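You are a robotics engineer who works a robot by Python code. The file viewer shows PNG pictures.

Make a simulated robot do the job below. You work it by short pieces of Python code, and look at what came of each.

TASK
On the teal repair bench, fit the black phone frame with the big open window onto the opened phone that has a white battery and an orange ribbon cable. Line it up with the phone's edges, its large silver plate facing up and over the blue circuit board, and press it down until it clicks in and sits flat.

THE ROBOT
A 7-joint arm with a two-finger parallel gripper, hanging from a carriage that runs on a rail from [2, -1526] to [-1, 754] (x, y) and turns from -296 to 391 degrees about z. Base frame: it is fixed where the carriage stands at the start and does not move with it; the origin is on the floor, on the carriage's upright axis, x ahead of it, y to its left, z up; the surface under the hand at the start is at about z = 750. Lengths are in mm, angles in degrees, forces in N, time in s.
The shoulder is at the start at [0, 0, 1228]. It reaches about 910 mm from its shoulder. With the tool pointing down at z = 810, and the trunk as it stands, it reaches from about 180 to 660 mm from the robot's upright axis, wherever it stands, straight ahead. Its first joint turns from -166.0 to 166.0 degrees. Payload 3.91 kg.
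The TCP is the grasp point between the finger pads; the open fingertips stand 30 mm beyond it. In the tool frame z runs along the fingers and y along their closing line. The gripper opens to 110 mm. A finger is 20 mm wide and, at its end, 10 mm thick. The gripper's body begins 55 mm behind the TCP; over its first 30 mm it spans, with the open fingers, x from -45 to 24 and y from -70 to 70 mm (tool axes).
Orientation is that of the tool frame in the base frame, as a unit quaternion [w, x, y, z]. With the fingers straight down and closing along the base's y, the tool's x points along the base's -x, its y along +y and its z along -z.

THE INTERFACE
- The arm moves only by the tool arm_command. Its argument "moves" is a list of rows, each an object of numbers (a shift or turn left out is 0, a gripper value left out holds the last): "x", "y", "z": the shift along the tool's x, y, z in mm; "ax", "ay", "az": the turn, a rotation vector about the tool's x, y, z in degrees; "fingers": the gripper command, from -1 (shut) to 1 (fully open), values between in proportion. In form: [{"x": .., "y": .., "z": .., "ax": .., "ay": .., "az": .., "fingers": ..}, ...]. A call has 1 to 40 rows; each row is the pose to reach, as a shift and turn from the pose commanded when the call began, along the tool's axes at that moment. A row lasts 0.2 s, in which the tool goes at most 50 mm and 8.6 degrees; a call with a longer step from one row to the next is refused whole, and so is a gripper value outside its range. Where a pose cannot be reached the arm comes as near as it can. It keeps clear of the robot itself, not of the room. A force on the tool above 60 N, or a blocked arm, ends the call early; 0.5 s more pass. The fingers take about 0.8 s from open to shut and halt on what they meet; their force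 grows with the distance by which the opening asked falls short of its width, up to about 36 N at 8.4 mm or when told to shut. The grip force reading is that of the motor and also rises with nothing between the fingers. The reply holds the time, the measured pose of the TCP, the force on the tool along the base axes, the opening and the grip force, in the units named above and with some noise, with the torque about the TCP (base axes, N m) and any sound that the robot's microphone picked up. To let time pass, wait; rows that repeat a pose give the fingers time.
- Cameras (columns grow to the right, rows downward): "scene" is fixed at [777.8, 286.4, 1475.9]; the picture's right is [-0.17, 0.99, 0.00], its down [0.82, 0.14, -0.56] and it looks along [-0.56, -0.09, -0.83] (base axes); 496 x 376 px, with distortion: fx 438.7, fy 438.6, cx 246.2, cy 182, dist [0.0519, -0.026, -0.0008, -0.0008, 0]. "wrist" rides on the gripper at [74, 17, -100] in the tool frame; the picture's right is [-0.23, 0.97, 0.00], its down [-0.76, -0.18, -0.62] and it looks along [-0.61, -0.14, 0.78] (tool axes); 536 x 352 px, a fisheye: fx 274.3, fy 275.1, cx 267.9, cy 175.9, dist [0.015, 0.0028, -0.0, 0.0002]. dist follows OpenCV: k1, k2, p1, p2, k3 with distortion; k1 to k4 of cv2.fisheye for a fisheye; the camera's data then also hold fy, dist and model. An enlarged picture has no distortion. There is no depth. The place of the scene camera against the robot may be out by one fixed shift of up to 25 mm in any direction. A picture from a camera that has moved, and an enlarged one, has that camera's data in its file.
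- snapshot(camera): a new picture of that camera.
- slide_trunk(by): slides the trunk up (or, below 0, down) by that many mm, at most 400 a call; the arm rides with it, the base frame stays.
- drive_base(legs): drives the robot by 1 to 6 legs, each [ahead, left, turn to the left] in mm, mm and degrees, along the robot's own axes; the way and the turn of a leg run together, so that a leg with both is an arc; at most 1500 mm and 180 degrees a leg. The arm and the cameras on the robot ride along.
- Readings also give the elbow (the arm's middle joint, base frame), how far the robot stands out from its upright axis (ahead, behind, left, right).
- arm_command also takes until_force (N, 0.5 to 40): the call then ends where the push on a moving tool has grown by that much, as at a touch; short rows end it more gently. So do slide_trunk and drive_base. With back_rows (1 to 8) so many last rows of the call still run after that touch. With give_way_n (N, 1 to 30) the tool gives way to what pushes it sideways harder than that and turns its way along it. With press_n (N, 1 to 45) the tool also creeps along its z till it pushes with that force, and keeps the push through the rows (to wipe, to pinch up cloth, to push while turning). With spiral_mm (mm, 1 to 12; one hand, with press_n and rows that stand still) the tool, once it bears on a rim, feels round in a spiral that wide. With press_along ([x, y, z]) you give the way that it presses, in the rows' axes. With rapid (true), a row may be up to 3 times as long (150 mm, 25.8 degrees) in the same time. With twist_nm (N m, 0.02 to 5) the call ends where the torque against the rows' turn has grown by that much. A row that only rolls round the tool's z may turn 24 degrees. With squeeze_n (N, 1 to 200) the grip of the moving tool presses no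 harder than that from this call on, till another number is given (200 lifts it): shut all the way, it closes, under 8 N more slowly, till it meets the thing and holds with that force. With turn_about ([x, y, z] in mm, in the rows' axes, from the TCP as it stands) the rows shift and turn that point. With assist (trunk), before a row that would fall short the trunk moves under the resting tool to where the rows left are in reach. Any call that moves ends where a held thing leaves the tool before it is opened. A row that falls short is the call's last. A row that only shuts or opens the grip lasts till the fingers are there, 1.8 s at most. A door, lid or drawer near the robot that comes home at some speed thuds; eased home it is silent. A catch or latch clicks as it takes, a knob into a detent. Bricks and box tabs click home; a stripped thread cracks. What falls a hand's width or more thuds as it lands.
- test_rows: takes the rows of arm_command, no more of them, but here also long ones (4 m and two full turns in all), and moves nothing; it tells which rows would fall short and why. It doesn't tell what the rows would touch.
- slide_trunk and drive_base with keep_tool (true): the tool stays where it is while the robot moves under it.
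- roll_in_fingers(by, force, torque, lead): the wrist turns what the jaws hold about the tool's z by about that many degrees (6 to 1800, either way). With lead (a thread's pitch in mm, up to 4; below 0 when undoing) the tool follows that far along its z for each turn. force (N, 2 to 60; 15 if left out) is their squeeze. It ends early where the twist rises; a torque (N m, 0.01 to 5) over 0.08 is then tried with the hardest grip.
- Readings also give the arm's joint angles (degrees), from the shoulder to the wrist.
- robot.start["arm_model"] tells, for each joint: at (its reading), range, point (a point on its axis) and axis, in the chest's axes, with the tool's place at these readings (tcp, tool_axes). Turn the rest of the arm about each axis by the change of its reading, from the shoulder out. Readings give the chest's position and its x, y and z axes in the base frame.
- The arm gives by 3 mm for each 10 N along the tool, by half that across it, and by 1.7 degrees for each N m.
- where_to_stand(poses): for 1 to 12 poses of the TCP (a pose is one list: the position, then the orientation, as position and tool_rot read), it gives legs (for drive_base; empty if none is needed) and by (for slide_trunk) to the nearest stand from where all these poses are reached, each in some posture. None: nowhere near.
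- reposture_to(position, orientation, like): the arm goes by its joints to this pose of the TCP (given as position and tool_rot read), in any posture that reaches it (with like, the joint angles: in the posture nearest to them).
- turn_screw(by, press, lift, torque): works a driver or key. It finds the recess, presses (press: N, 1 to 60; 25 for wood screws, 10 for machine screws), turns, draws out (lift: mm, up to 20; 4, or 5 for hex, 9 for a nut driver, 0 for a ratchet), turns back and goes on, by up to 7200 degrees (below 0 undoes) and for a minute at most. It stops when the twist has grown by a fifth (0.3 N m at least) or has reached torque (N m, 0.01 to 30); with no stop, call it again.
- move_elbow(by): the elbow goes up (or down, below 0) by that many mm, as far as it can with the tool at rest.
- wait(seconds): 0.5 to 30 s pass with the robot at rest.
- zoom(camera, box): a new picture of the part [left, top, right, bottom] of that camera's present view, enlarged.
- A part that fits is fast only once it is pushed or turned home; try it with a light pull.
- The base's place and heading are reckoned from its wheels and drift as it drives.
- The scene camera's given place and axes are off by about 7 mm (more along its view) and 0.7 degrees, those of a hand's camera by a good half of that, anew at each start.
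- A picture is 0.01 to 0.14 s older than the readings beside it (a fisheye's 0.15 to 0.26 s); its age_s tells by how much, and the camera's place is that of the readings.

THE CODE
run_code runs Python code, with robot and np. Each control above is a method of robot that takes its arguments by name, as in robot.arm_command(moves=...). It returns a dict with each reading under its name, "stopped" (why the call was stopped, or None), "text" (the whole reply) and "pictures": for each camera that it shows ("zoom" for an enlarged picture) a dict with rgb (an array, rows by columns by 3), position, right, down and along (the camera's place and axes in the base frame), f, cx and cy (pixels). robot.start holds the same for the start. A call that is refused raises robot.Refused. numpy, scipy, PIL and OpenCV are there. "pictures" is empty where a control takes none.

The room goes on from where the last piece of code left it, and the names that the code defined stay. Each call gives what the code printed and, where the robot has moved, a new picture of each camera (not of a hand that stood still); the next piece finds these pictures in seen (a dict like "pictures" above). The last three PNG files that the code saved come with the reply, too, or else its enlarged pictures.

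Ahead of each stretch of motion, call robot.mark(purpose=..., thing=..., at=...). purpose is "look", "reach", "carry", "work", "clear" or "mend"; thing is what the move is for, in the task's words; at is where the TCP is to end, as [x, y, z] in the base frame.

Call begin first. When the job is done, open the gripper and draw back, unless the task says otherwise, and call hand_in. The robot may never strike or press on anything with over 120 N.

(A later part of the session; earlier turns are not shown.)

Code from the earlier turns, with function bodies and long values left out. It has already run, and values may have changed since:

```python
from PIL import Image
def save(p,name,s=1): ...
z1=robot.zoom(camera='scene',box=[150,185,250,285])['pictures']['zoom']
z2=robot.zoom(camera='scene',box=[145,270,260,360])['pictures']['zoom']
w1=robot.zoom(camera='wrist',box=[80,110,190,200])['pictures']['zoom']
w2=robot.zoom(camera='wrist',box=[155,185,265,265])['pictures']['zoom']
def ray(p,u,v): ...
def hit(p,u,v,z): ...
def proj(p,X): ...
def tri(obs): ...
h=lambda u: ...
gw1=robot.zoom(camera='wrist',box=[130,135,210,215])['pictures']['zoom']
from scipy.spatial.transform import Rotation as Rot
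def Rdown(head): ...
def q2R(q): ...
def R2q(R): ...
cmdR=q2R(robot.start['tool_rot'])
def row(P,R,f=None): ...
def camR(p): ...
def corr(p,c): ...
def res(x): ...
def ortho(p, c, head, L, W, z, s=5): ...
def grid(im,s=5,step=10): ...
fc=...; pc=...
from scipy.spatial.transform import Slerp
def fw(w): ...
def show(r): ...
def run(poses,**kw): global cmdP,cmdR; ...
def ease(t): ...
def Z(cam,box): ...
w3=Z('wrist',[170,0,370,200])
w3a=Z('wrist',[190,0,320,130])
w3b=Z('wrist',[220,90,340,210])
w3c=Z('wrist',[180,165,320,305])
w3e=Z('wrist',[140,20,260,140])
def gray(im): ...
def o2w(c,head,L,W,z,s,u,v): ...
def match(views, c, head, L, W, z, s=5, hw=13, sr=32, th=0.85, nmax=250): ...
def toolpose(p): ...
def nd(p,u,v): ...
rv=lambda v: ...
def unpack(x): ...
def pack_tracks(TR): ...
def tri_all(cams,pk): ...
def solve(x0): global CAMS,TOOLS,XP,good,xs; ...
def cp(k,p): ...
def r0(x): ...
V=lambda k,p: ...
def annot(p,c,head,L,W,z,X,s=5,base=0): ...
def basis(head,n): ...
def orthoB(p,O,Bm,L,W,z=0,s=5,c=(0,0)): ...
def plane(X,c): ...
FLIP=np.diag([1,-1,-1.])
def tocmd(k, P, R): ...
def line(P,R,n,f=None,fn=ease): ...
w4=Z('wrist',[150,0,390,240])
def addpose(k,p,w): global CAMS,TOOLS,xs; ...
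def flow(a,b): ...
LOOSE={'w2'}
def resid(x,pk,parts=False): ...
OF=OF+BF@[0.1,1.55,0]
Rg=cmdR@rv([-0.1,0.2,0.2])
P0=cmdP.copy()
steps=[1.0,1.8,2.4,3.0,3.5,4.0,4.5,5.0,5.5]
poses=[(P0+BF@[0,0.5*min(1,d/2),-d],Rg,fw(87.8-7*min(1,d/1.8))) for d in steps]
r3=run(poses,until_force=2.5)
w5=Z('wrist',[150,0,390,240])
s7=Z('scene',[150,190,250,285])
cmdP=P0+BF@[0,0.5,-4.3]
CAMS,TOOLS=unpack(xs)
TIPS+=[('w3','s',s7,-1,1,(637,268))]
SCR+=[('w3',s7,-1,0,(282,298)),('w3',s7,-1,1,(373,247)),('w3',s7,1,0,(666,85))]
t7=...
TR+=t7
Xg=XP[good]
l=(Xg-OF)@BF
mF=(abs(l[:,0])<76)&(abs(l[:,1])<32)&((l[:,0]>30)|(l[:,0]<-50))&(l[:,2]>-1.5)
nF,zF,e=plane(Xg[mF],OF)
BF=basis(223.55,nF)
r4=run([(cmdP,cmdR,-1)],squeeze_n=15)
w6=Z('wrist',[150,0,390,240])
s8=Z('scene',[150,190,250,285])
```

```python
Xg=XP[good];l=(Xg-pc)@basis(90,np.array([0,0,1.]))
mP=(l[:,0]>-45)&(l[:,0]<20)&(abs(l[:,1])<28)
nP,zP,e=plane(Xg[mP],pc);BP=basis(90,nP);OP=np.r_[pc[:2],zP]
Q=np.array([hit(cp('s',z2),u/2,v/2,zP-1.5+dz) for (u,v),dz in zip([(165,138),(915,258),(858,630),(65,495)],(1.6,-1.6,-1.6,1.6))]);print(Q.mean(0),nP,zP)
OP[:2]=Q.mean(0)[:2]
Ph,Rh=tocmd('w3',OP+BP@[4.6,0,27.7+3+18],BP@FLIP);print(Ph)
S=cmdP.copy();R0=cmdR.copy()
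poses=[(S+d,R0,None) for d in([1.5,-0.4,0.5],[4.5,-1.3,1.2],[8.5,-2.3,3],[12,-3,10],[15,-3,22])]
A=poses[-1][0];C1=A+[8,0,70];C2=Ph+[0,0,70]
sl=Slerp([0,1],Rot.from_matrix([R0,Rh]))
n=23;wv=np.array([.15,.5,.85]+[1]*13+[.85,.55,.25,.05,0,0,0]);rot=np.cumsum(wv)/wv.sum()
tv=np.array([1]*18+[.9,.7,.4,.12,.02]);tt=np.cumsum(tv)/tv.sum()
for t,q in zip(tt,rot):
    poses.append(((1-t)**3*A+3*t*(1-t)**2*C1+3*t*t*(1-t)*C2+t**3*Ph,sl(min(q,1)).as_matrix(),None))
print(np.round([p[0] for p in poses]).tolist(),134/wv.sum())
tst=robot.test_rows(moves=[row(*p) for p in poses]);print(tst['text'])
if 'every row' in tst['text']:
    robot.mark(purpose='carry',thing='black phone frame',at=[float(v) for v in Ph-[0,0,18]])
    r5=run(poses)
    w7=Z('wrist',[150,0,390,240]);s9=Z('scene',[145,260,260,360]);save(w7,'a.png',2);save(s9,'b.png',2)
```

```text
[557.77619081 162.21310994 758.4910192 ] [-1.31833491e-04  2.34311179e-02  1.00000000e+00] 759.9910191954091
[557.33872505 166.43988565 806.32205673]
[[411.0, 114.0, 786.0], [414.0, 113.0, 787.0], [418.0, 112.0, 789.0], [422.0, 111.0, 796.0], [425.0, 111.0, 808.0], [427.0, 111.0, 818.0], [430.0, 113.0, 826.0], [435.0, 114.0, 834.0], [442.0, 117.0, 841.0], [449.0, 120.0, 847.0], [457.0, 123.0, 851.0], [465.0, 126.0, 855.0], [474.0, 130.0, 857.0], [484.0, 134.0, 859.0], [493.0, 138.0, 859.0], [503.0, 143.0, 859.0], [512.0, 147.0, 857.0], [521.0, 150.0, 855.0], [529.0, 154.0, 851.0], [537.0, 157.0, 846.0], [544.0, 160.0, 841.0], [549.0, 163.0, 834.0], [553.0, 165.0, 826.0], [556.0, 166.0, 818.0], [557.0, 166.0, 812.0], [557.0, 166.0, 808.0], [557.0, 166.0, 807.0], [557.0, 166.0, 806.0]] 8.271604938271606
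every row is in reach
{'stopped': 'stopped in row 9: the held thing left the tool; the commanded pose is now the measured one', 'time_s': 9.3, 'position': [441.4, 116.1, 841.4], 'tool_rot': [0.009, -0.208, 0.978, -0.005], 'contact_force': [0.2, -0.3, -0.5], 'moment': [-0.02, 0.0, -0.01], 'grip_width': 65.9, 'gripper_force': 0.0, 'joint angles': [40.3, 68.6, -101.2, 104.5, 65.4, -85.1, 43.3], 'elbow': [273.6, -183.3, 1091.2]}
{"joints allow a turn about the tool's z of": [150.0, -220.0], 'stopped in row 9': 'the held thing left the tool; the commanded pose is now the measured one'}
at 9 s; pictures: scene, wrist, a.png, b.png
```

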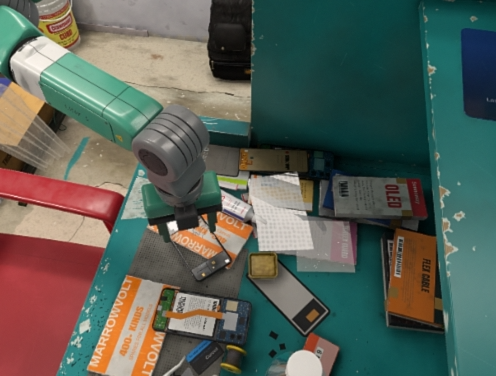

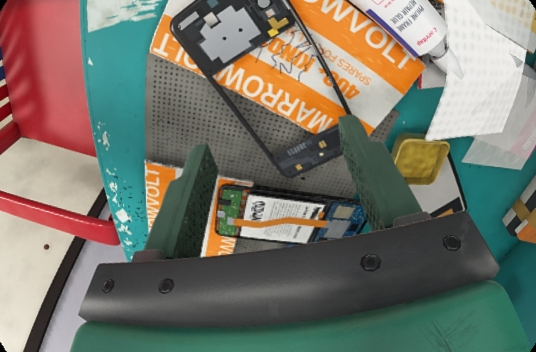

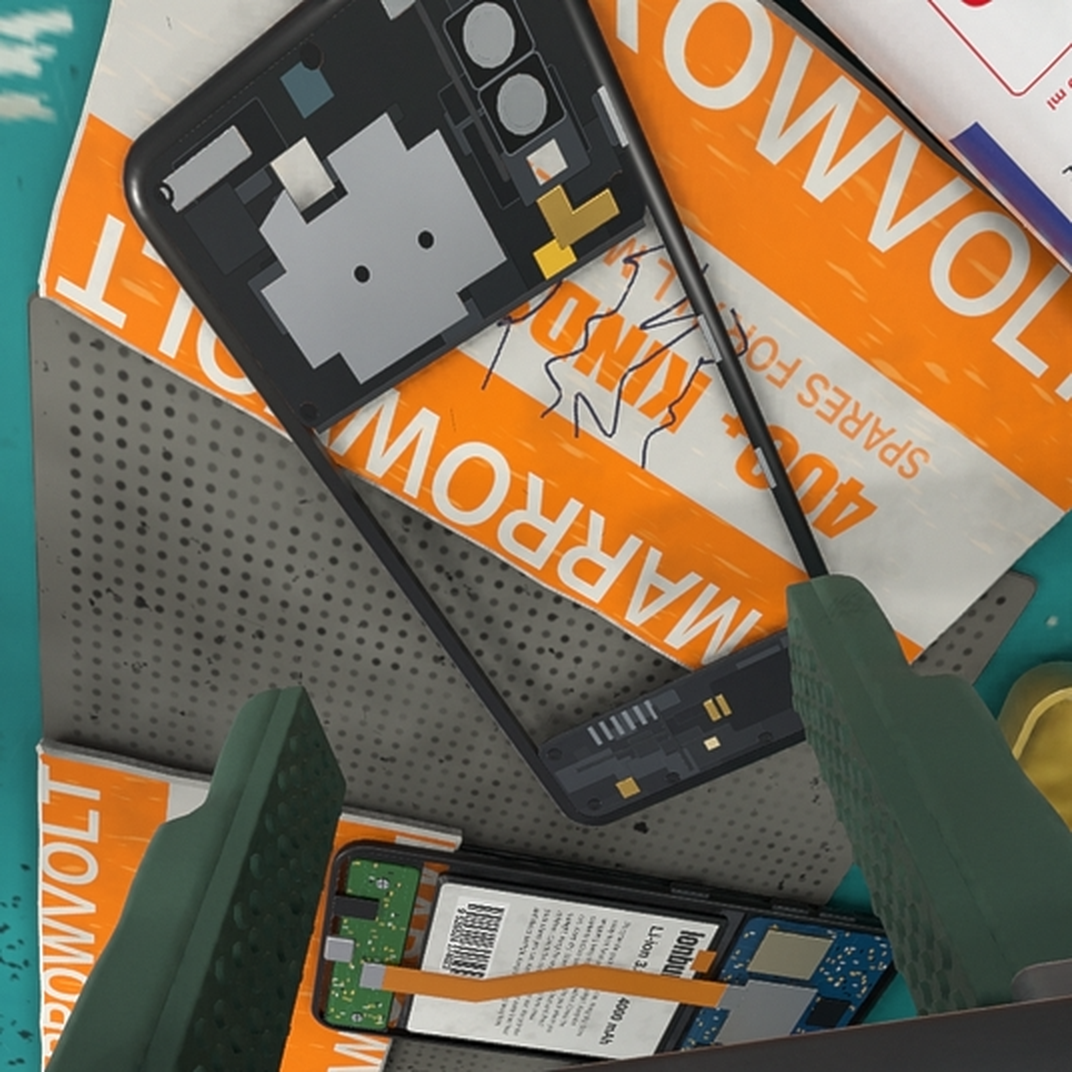

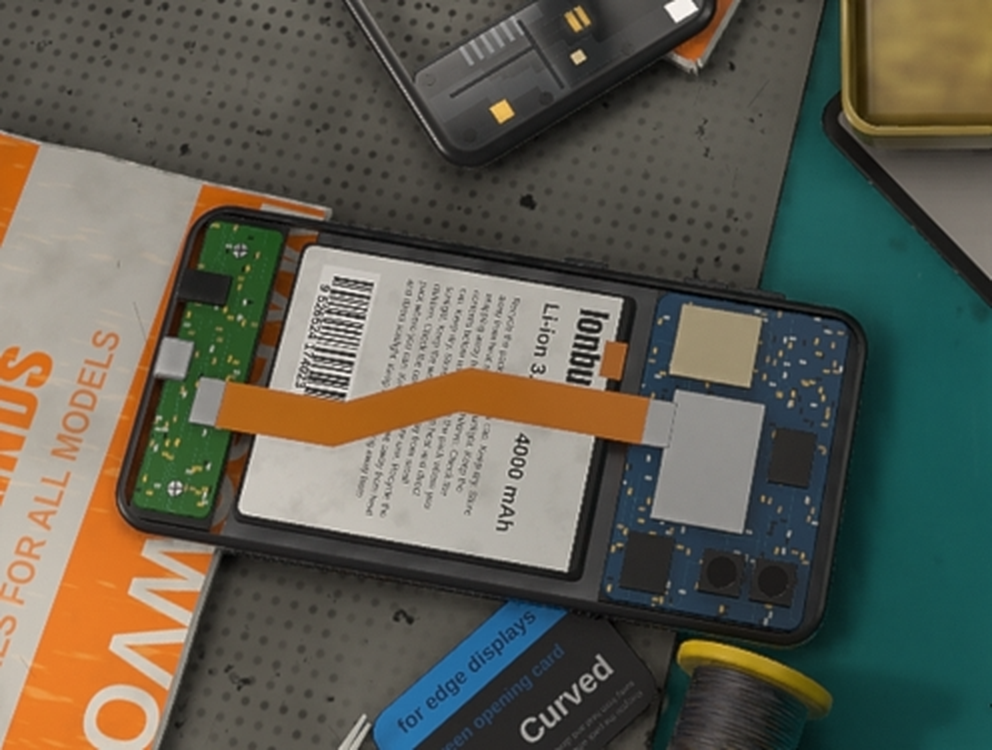

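```python
print(r5['text'])
cmdP=np.array(r5['position']);cmdR=q2R(r5['tool_rot'])
w7a=Z('wrist',[160,0,310,100]);w7b=Z('wrist',[240,100,360,190]);w7c=Z('wrist',[205,170,375,260]);w7d=Z('wrist',[200,30,350,150])
s10=Z('scene',[150,200,250,290]);s11=Z('scene',[180,238,242,285])
save(s10,'a.png',2);save(s11,'b.png',2);save(w7b,'c.png',2)
```

```text
time_s: 9.3
position: [441.4, 116.1, 841.4]
tool_rot: [0.009, -0.208, 0.978, -0.005]
contact_force: [0.2, -0.3, -0.5]
moment: [-0.02, 0.0, -0.01]
grip_width: 65.9
gripper_force: 0.0
joint angles: [40.3, 68.6, -101.2, 104.5, 65.4, -85.1, 43.3]
elbow: [273.6, -183.3, 1091.2]
joints allow a turn about the tool's z of: [150.0, -220.0]
trunk travel left (down, up): [-149.0, 431.0]
robot x, y, heading: [2.8, -2.9, 0.1]
stands out: [490.0, 100.0, 178.0, 254.0]
chest position: [0.2, -0.0, 1226.3]
chest axes: [[1.0, 0.0, 0.0002], [0.0, 1.0, 0.0001], [-0.0002, -0.0001, 1.0]]
stopped in row 9: the held thing left the tool; the commanded pose is now the measured one
at 12 s; pictures: a.png, b.png, c.png
```

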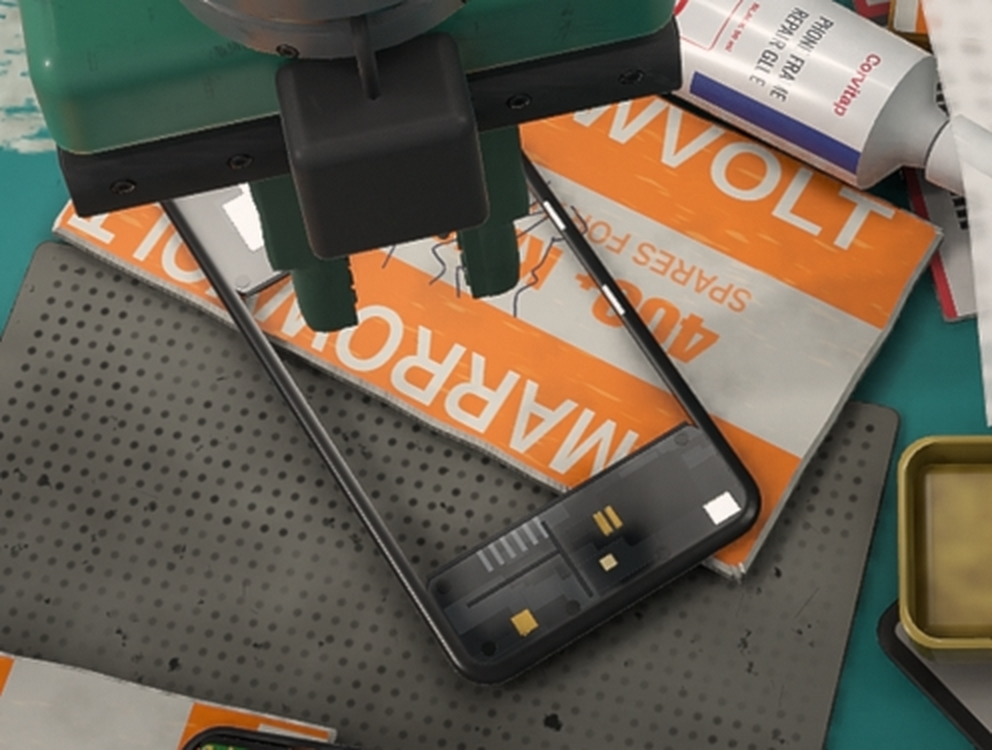

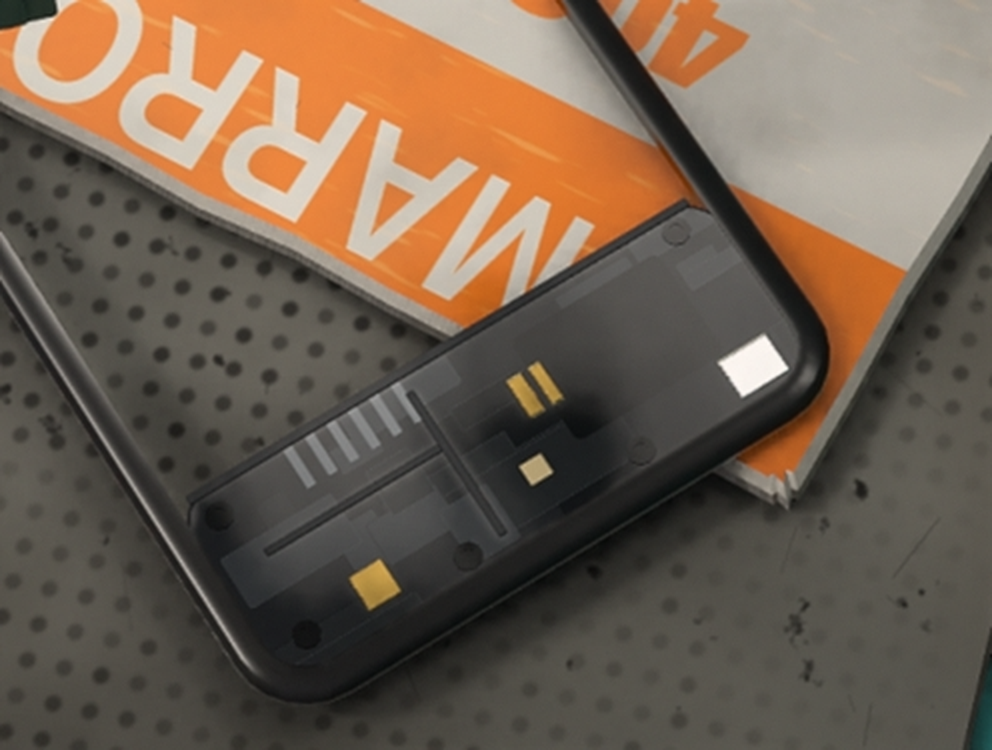

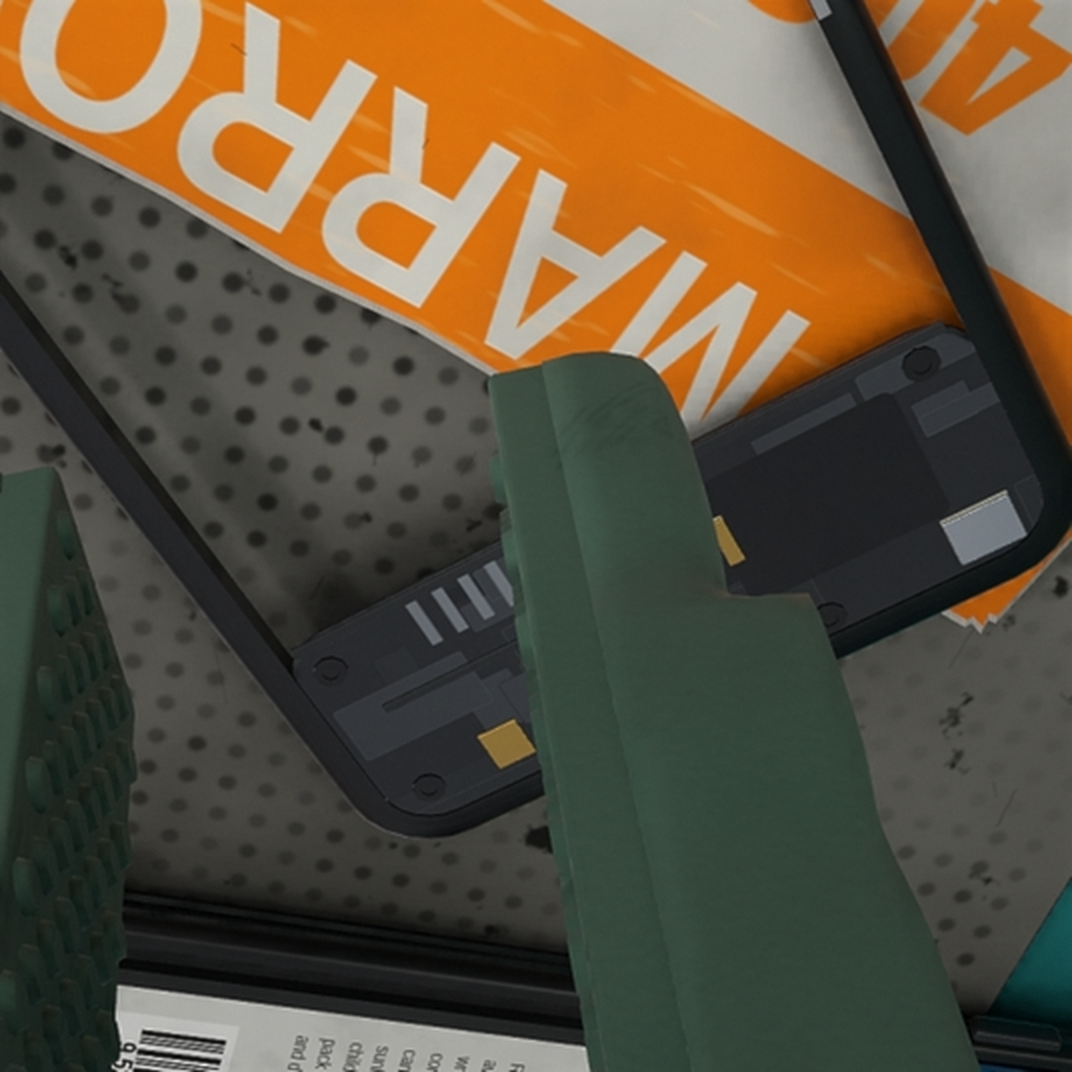

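```python
w8=Z('wrist',[150,0,390,240]);w8a=Z('wrist',[160,0,310,100]);w8d=Z('wrist',[260,60,390,190]);w8c=Z('wrist',[290,170,380,250]);w8e=Z('wrist',[135,100,265,260])
s12=Z('scene',[150,200,250,290])
for p in(w7,w7a,w8):print(toolpose(p)[0],p['age_s'])
print(flow(w7,w8))
addpose('w4',w8,0);xs[-6:]=0;addpose('w4o',w7,65.9);xs[-6:]=0;LOOSE.add('w4o');CAMS,TOOLS=unpack(xs)
SCR+=[('w4',s10,-1,0,(123,187)),('w4',s10,-1,1,(239,161)),('w4',s10,1,1,(518,101)),('w4',s10,1,0,(631,77))]
fc2=fc+[16,-2,0]
t8=match([V('w4',w8),V('w4o',w7),V('s',s12),V('s',s10)],fc2,224,230,170,758,sr=30,nmax=200,th=0.8)
t8=[t for t in t8 if any(o[0]=='s' for o in t)]
t9=match([V('s',s9),V('w4o',w7),V('w4',w7c),V('w4',w8c),V('w4',w8e),V('w0',w2),V('w1',w3c)],pc,90,220,130,759,nmax=150)
t9=[t for t in t9 if any(o[0].startswith('w4') for o in t)]
t10=match([V('s',s11),V('w4o',w7),V('w4',w7b),V('w4',w8d)],fc2+[45,45,0],224,90,110,758,sr=30,nmax=80,th=0.75)
print(len(t8),len(t9),len(t10))
n0=len(TR);TR+=t8+t10+t9;solve(xs)
Xn=XP[n0:n0+len(t8)+len(t10)][good[n0:n0+len(t8)+len(t10)]]
Image.fromarray(annot(cp('w4',w8),fc2,224,200,150,758.5,Xn,base=750)).save('a.png');save(s12,'b.png',2);save(w8,'c.png',2)
```

```text
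[440.98991656 116.6554276  841.26372591] 0.193
[441.02033353 116.5826285  841.0768573 ] 0.19
[441.02548588 116.56839628 841.07881989] 0.205
[[-166.13  -55.99]
 [  -4.04   -7.74]
 [ 113.7    97.71]]
45 81 27
[-1.426e+01 -1.077e+01  1.387e+01 -2.400e-01 -1.700e-01 -4.000e-02
 -3.530e+00 -4.870e+00  2.720e+00  1.600e-01 -1.000e-01 -3.400e-01
  9.560e+00 -2.345e+01 -6.301e+01  4.554e+01  2.485e+01]
[[ 0.6  -1.45 -1.17  0.01 -0.03  0.06]
 [ 0.77 -0.22  0.44 -0.04  0.1   0.04]
 [-1.49  1.43  3.28 -0.04  0.2  -0.04]
 [-0.79  1.21  0.2  -0.03 -0.03 -0.  ]
 [-0.74 -0.19  0.02  0.14 -0.14 -0.03]
 [ 0.19  0.66  0.51 -0.07  0.09 -0.08]
 [-1.64  0.13 -1.27 -0.02  0.1   1.93]]
cost 433.9542180478674 median 0.034860640268953726 good 0.9404255319148936
[1.  0.6 0.5 0.5 1.2 1.1 0.8 0.7 1.1 0.8 1.6 0.9 1.2 0.2 0.5 0.4 1.1 0.6
 0.6 1.2 1.4 1.4 0.8 1.1 0.5 1.9 1.6 1.1 0.1 1.  0.6 0.5]
at 12 s; pictures: a.png, b.png, c.png
```

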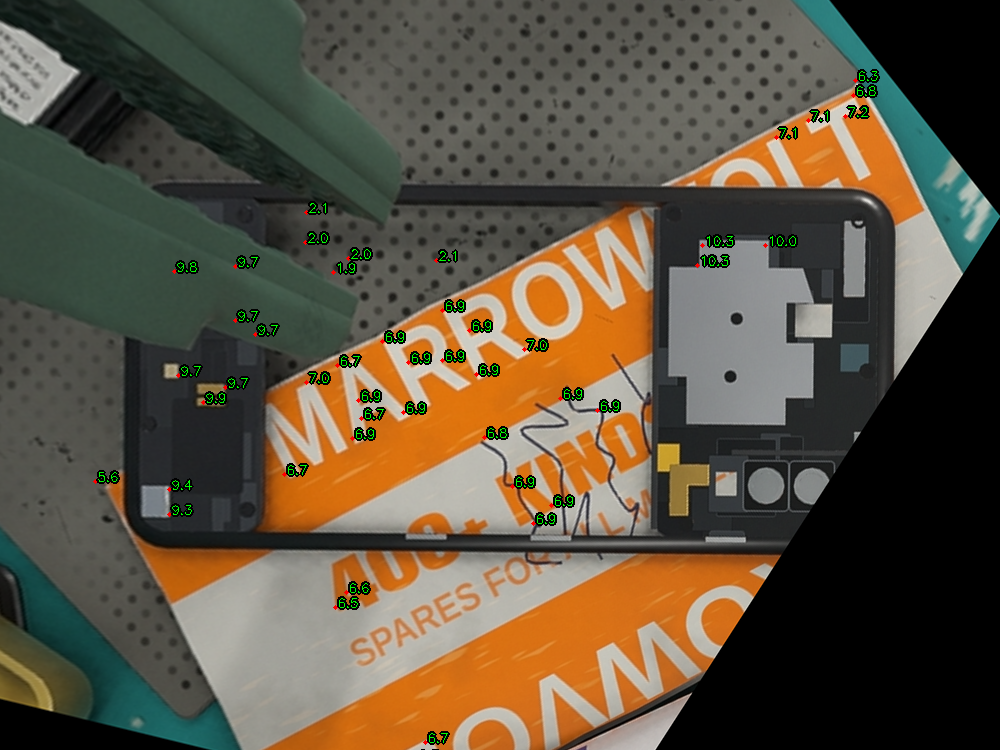

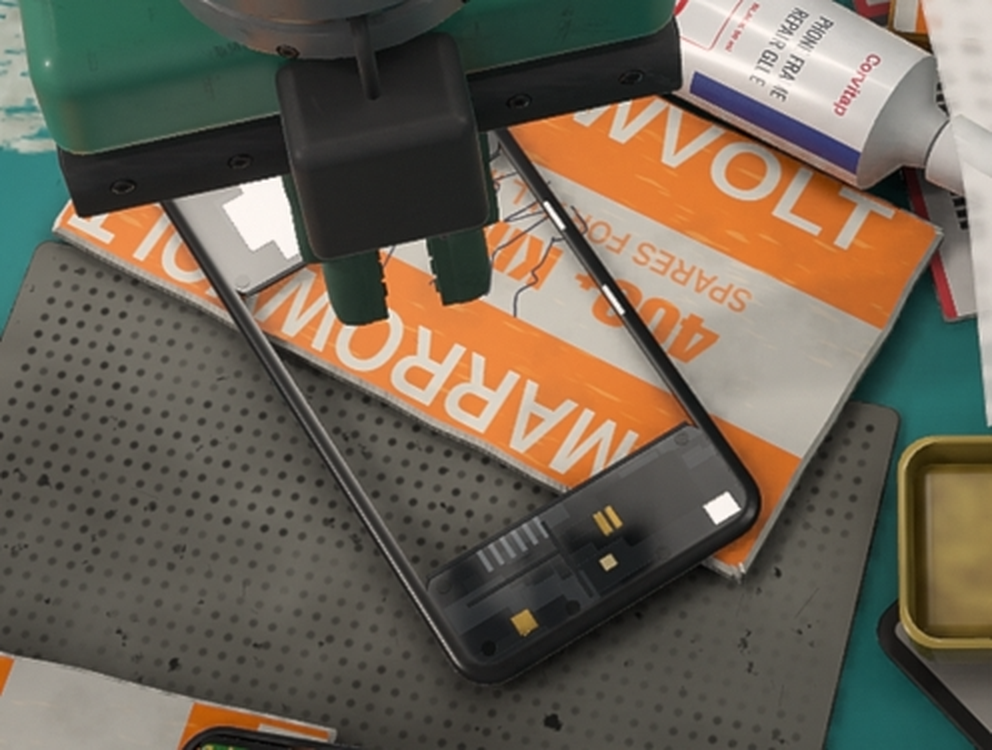

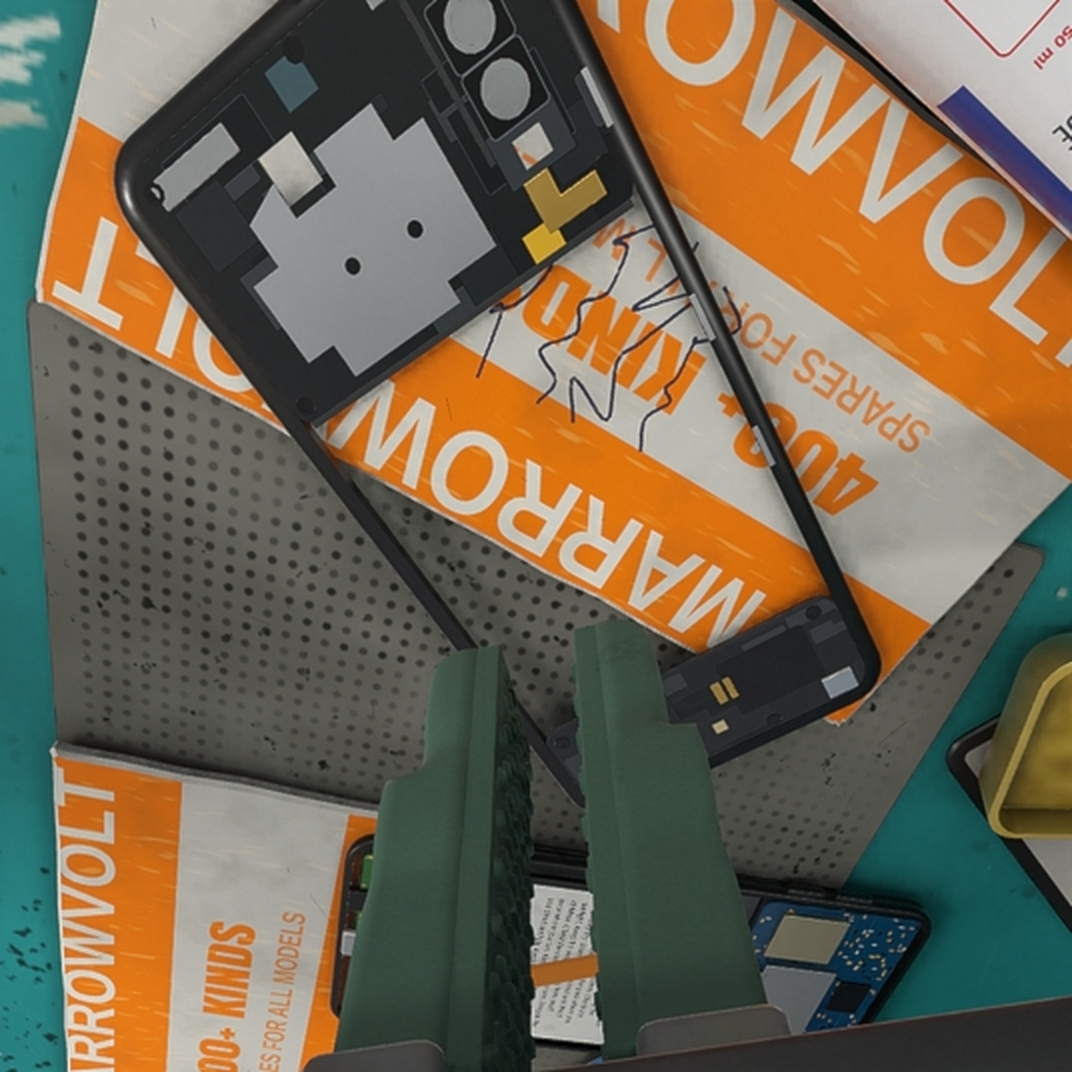

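```python
nT=np.array([-0.0205,-0.0030,1.]);BF=basis(223.55,nT)
OF=fc2+basis(224,np.array([0,0,1.]))@[1.8,1.4,0];OF[2]=760.28+0.0205*(OF[0]-413.5)
Pc,Rc=tocmd('w4',OF+BF@[4,0,30-0.8],BF@FLIP);print(OF,Pc,np.degrees(Rot.from_matrix(Rc@Rg.T).as_rotvec()))
sl=Slerp([0,1],Rot.from_matrix([cmdR,Rc]))
poses=[]
for a,b in zip([.15,.5,.85,1,1,1,1,1],[.04,.17,.38,.62,.83,.95,.995,1]):
    p=cmdP+(Pc-cmdP)*np.array([a,a,b]);poses.append((p,sl(a).as_matrix(),fw(80)))
robot.mark(purpose='mend',thing='black phone frame',at=[float(v) for v in Pc-[0,0,2.5]])
r6=run(poses,squeeze_n=200)
w9=Z('wrist',[150,0,390,240]);s13=Z('scene',[150,200,250,290])
addpose('w5',w9,80);xs[-6:]=0;CAMS,TOOLS=unpack(xs)
t11=match([V('w5',w9),V('s',s13),V('s',s12),V('w4',w8),V('w4o',w7)],fc2,224,230,170,758,sr=25,nmax=180,th=0.82)
TR+=t11;solve(xs)
print(TOOLS['w5'][0],cmdP,BF.T@(TOOLS['w5'][0]-OF),np.degrees(Rot.from_matrix((BF@FLIP).T@TOOLS['w5'][1]).as_rotvec()))
T,R=TOOLS['w5']
Image.fromarray(grid(orthoB(cp('w5',w9),T+R@[-4,0,30],R@FLIP,170,100,-1.5,6),6)).save('a.png');save(s13,'b.png',2)
```

```text
[427.88503557 114.98668735 760.57489323] [424.57044385 111.01410229 789.5107064 ] [ 0.16861135 -0.092432    0.14019625]
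{'stopped': None, 'time_s': 14.1, 'position': [423.1, 111.1, 789.5], 'tool_rot': [0.01, -0.371, 0.929, -0.003], 'contact_force': [-0.5, 0.0, 0.0], 'moment': [-0.01, 0.0, -0.03], 'grip_width': 80.0, 'gripper_force': 0.1, 'joint angles': [41.5, 67.3, -108.5, 103.4, 62.0, -78.3, 25.1], 'elbow': [267.7, -189.8, 1080.1]}
{"joints allow a turn about the tool's z of": [190.0, -210.0]}
[-14.69 -11.06  13.33  -0.29  -0.14  -0.07  -3.59  -4.86   2.63   0.16
  -0.07  -0.34   9.58 -23.44 -63.01  45.58  24.87]
[[ 0.73 -1.5  -1.2   0.04 -0.07  0.04]
 [ 1.09 -0.35  0.21 -0.01  0.06  0.03]
 [-1.13  1.34  3.01 -0.01  0.15 -0.05]
 [-0.45  1.12  0.04 -0.03 -0.02 -0.01]
 [-0.38 -0.28 -0.25  0.16 -0.17 -0.05]
 [ 0.53  0.52  0.3  -0.04  0.04 -0.09]
 [-1.32 -0.02 -1.49  0.01  0.05  1.92]
 [-1.49  0.51  0.88 -0.12  0.13  0.07]]
cost 489.3784474424619 median 0.033158185897785804 good 0.9398034398034398
[1.  0.6 0.6 0.6 1.2 1.1 0.9 0.8 1.3 0.8 1.6 1.  1.3 0.3 0.6 0.4 1.1 0.5
 0.6 1.2 1.4 1.5 0.8 1.  0.4 2.  1.6 1.  0.2 0.9 0.6 0.5]
[423.67144393 111.68231027 791.12558097] [424.57044385 111.01410229 789.5107064 ] [ 4.81281897 -0.14212497 30.64040401] [-0.00115678  0.12792364 -0.00320757]
at 14 s; pictures: scene, wrist, a.png, b.png
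```

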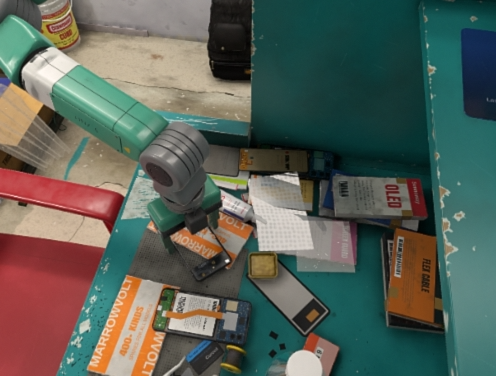

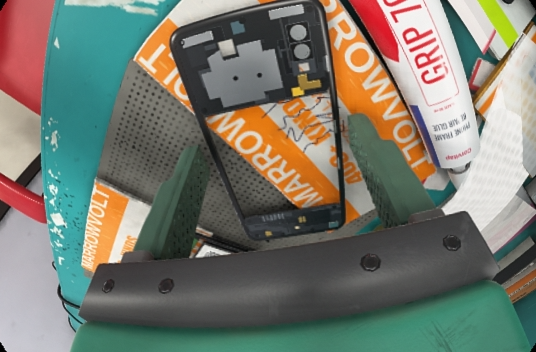

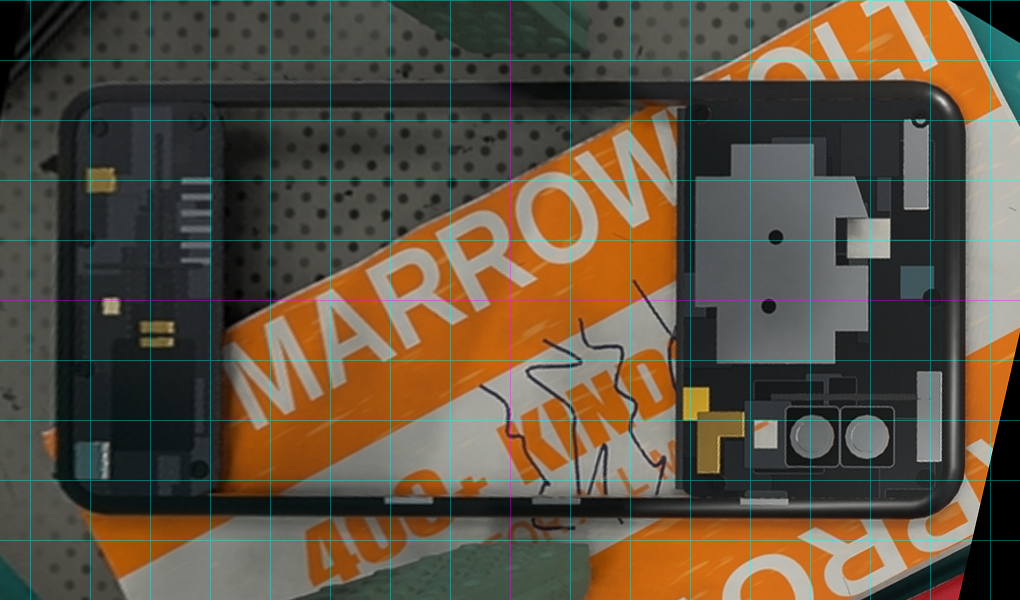

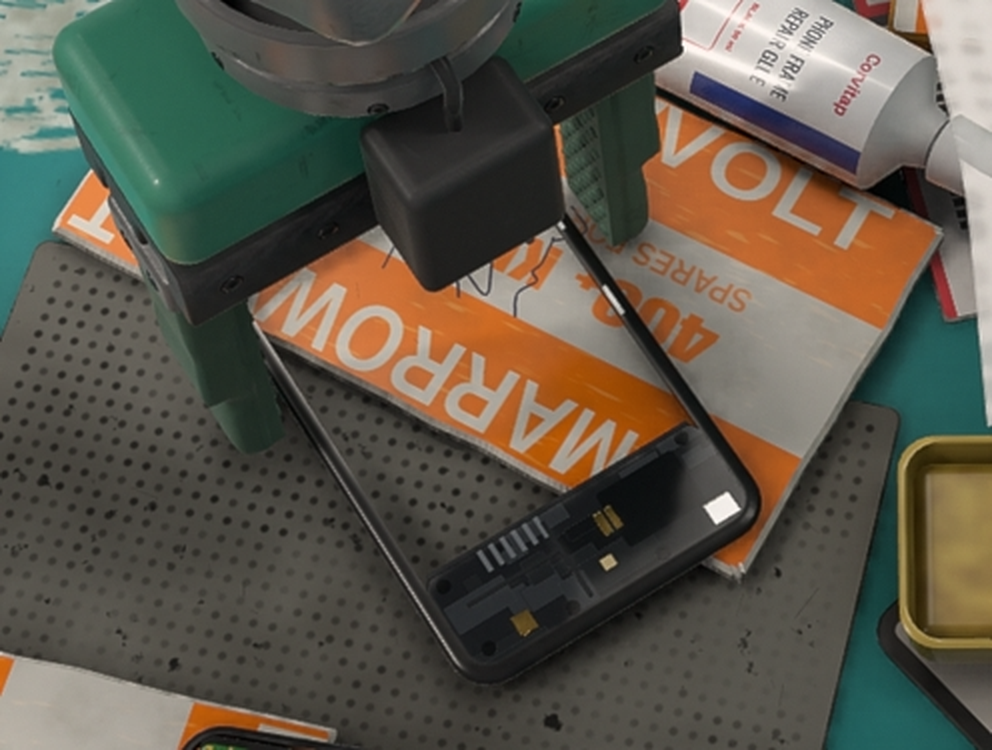

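```python
P0=cmdP.copy()
r7=run([(P0+BF@[0,0.2,-d],cmdR,fw(76.5)) for d in(1.5,3.0,4.3,5.2,5.6,5.6)]);print(r7.get('mean force'))
w10=Z('wrist',[150,0,390,240]);s14=Z('scene',[150,200,250,290])
# frame model: features in the frame's own axes, from the first (well triangulated) pose
Xg=XP[:n0][good[:n0]];OF0=np.array([414.45,118.55,760.2]);l=(Xg-OF0)@BF
mF=(abs(l[:,0])<76)&(abs(l[:,1])<32)&((l[:,0]>30)|(l[:,0]<-50))&(l[:,2]>-1.0)
n_,z_,e=plane(Xg[mF],OF0);OF0[2]=z_;BF0=basis(223.55,n_);print(n_,z_,e,mF.sum())
print(np.round((Xg[mF]-OF0)@BF0,1).tolist())
ref=orthoB(cp('w1',w3),OF0,BF0,170,100,0,6)
Image.fromarray(np.vstack([grid(ref,6),grid(orthoB(cp('w3',w5),OF0,BF0,170,100,0,6),6)])).save('c.png')
save(w10,'a.png',2);save(s14,'b.png',2)
```

```text
{'stopped': None, 'time_s': 15.4, 'position': [424.9, 110.8, 787.1], 'tool_rot': [0.007, -0.371, 0.929, 0.0], 'contact_force': [-1.2, -1.7, 7.9], 'moment': [0.2, 0.28, 0.06], 'grip_width': 76.2, 'gripper_force': 0.0, 'joint angles': [41.5, 66.9, -108.5, 102.8, 62.4, -78.0, 24.4], 'elbow': [266.4, -185.9, 1077.4]}
{"joints allow a turn about the tool's z of": [190.0, -210.0]}
None
[-0.02232273 -0.00201109  1.        ] 759.7925840174242 0.2096897588416007 128
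[[-72.2, -29.3, 0.2], [69.2, -25.7, 0.1], [71.6, -12.0, 0.7], [-67.9, -29.3, -0.2], [-72.2, -24.2, 0.2], [72.0, -25.9, 0.2], [-68.0, -24.3, -0.2], [70.0, 16.0, -0.1], [67.0, 16.0, -0.1], [66.9, 29.9, 0.0], [-68.1, -0.1, -0.0], [45.4, 10.9, 0.1], [36.3, -22.9, 0.0], [34.5, -17.5, -0.1], [51.8, 21.6, -0.0], [37.0, 21.5, 0.1], [32.8, -27.7, 0.0], [50.8, 25.7, -0.1], [38.1, 25.7, 0.0], [44.4, -0.5, 0.0], [54.4, -9.4, 0.2], [32.4, 20.2, -0.0], [34.8, -1.4, 0.1], [30.4, -14.8, -0.5], [69.9, 28.9, 0.1], [35.9, -9.6, 0.0], [-56.9, -6.8, -0.0], [-61.8, -7.0, 0.1], [63.3, -22.6, 0.4], [-55.3, 20.2, -0.0], [-57.0, -4.0, 0.0], [53.3, -19.5, 0.3], [-70.8, 18.8, 0.2], [57.7, -20.3, 0.1], [-70.9, 21.9, 0.1], [33.3, -14.8, -0.2], [72.1, -25.7, 0.3], [30.2, -18.9, -0.4], [30.2, -14.8, -0.5], [69.2, -25.8, 0.1], [69.8, 16.1, -0.1], [69.9, 28.8, 0.0], [-68.0, -1.6, -0.0], [66.9, 16.1, -0.1], [59.9, -4.2, -0.0], [67.1, 29.8, -0.0], [39.4, -21.7, -0.2], [55.7, 13.5, -0.1], [39.2, -18.9, -0.3], [60.8, 14.6, -0.5], [-68.5, -24.1, -0.3], [-57.0, -4.5, -0.0], [-68.4, -29.5, -0.3], [59.8, 5.7, -0.5], [38.2, 25.8, 0.0], [-61.8, -6.9, 0.1], [37.0, 21.5, 0.1], [-61.3, -4.1, 0.2], [32.4, 20.2, 0.1], [57.7, 20.4, -0.0], [44.3, -1.1, 0.0], [45.5, 11.1, 0.1], [52.0, 21.5, -0.1], [-70.9, 21.7, 0.2], [50.6, 25.7, -0.1], [-67.3, 21.9, 0.1], [34.6, -1.3, 0.1], [36.1, -9.5, 0.1], [56.3, -17.7, -0.0], [-67.5, 18.9, 0.1], [-55.3, 20.3, -0.0], [55.4, -26.9, 0.2], [-50.6, 20.4, -0.1], [-50.4, 17.6, 0.0], [47.8, -17.8, -0.2], [-55.3, 17.5, -0.0], [70.8, 5.5, -0.5], [47.4, -26.7, -0.0], [66.6, 1.2, -0.2], [-72.3, -24.3, 0.2], [-72.2, -29.2, 0.2], [63.9, -18.3, 0.1], [63.9, -26.3, 0.2], [33.3, -14.8, -0.2], [69.4, -25.7, 0.1], [72.1, -25.8, 0.3], [69.9, 16.1, -0.1], [-68.4, 0.0, -0.3], [30.1, -14.8, -0.5], [69.8, 28.7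, 0.1], [-56.9, -3.8, -0.0], [67.0, 16.1, -0.1], [35.1, -27.8, -0.0], [66.9, 29.9, 0.1], [-68.4, -29.4, -0.3], [59.9, -4.3, -0.0], [-57.0, -6.8, -0.1], [39.3, -21.7, -0.3], [55.8, 13.4, -0.1], [39.2, -18.9, -0.3], [60.7, 14.7, -0.5], [-68.3, -24.4, -0.3], [-67.5, 22.0, -0.2], [34.8, -17.7, -0.5], [38.3, 25.6, 0.1], [44.8, -23.7, -0.2], [57.8, 20.3, 0.0], [36.9, 21.6, 0.1], [44.8, -20.3, -0.2], [-67.6, 19.2, -0.3], [45.6, 10.3, 0.1], [32.4, 20.2, 0.1], [52.0, 21.6, -0.1], [-61.4, -4.7, 0.1], [34.6, -1.4, 0.1], [50.6, 25.8, -0.1], [43.5, -0.2, 0.0], [42.0, -20.3, -0.4], [56.4, -17.8, -0.0], [36.0, -9.6, 0.1], [-71.2, 21.9, -0.0], [-71.0, 19.2, -0.0], [55.5, -27.0, 0.1], [-50.6, 20.4, -0.3], [47.6, -17.9, -0.3], [-55.5, 20.4, -0.3], [70.7, 5.4, -0.4], [66.6, 5.3, -0.2]]
at 15 s; pictures: scene, wrist, c.png, a.png, b.png
```

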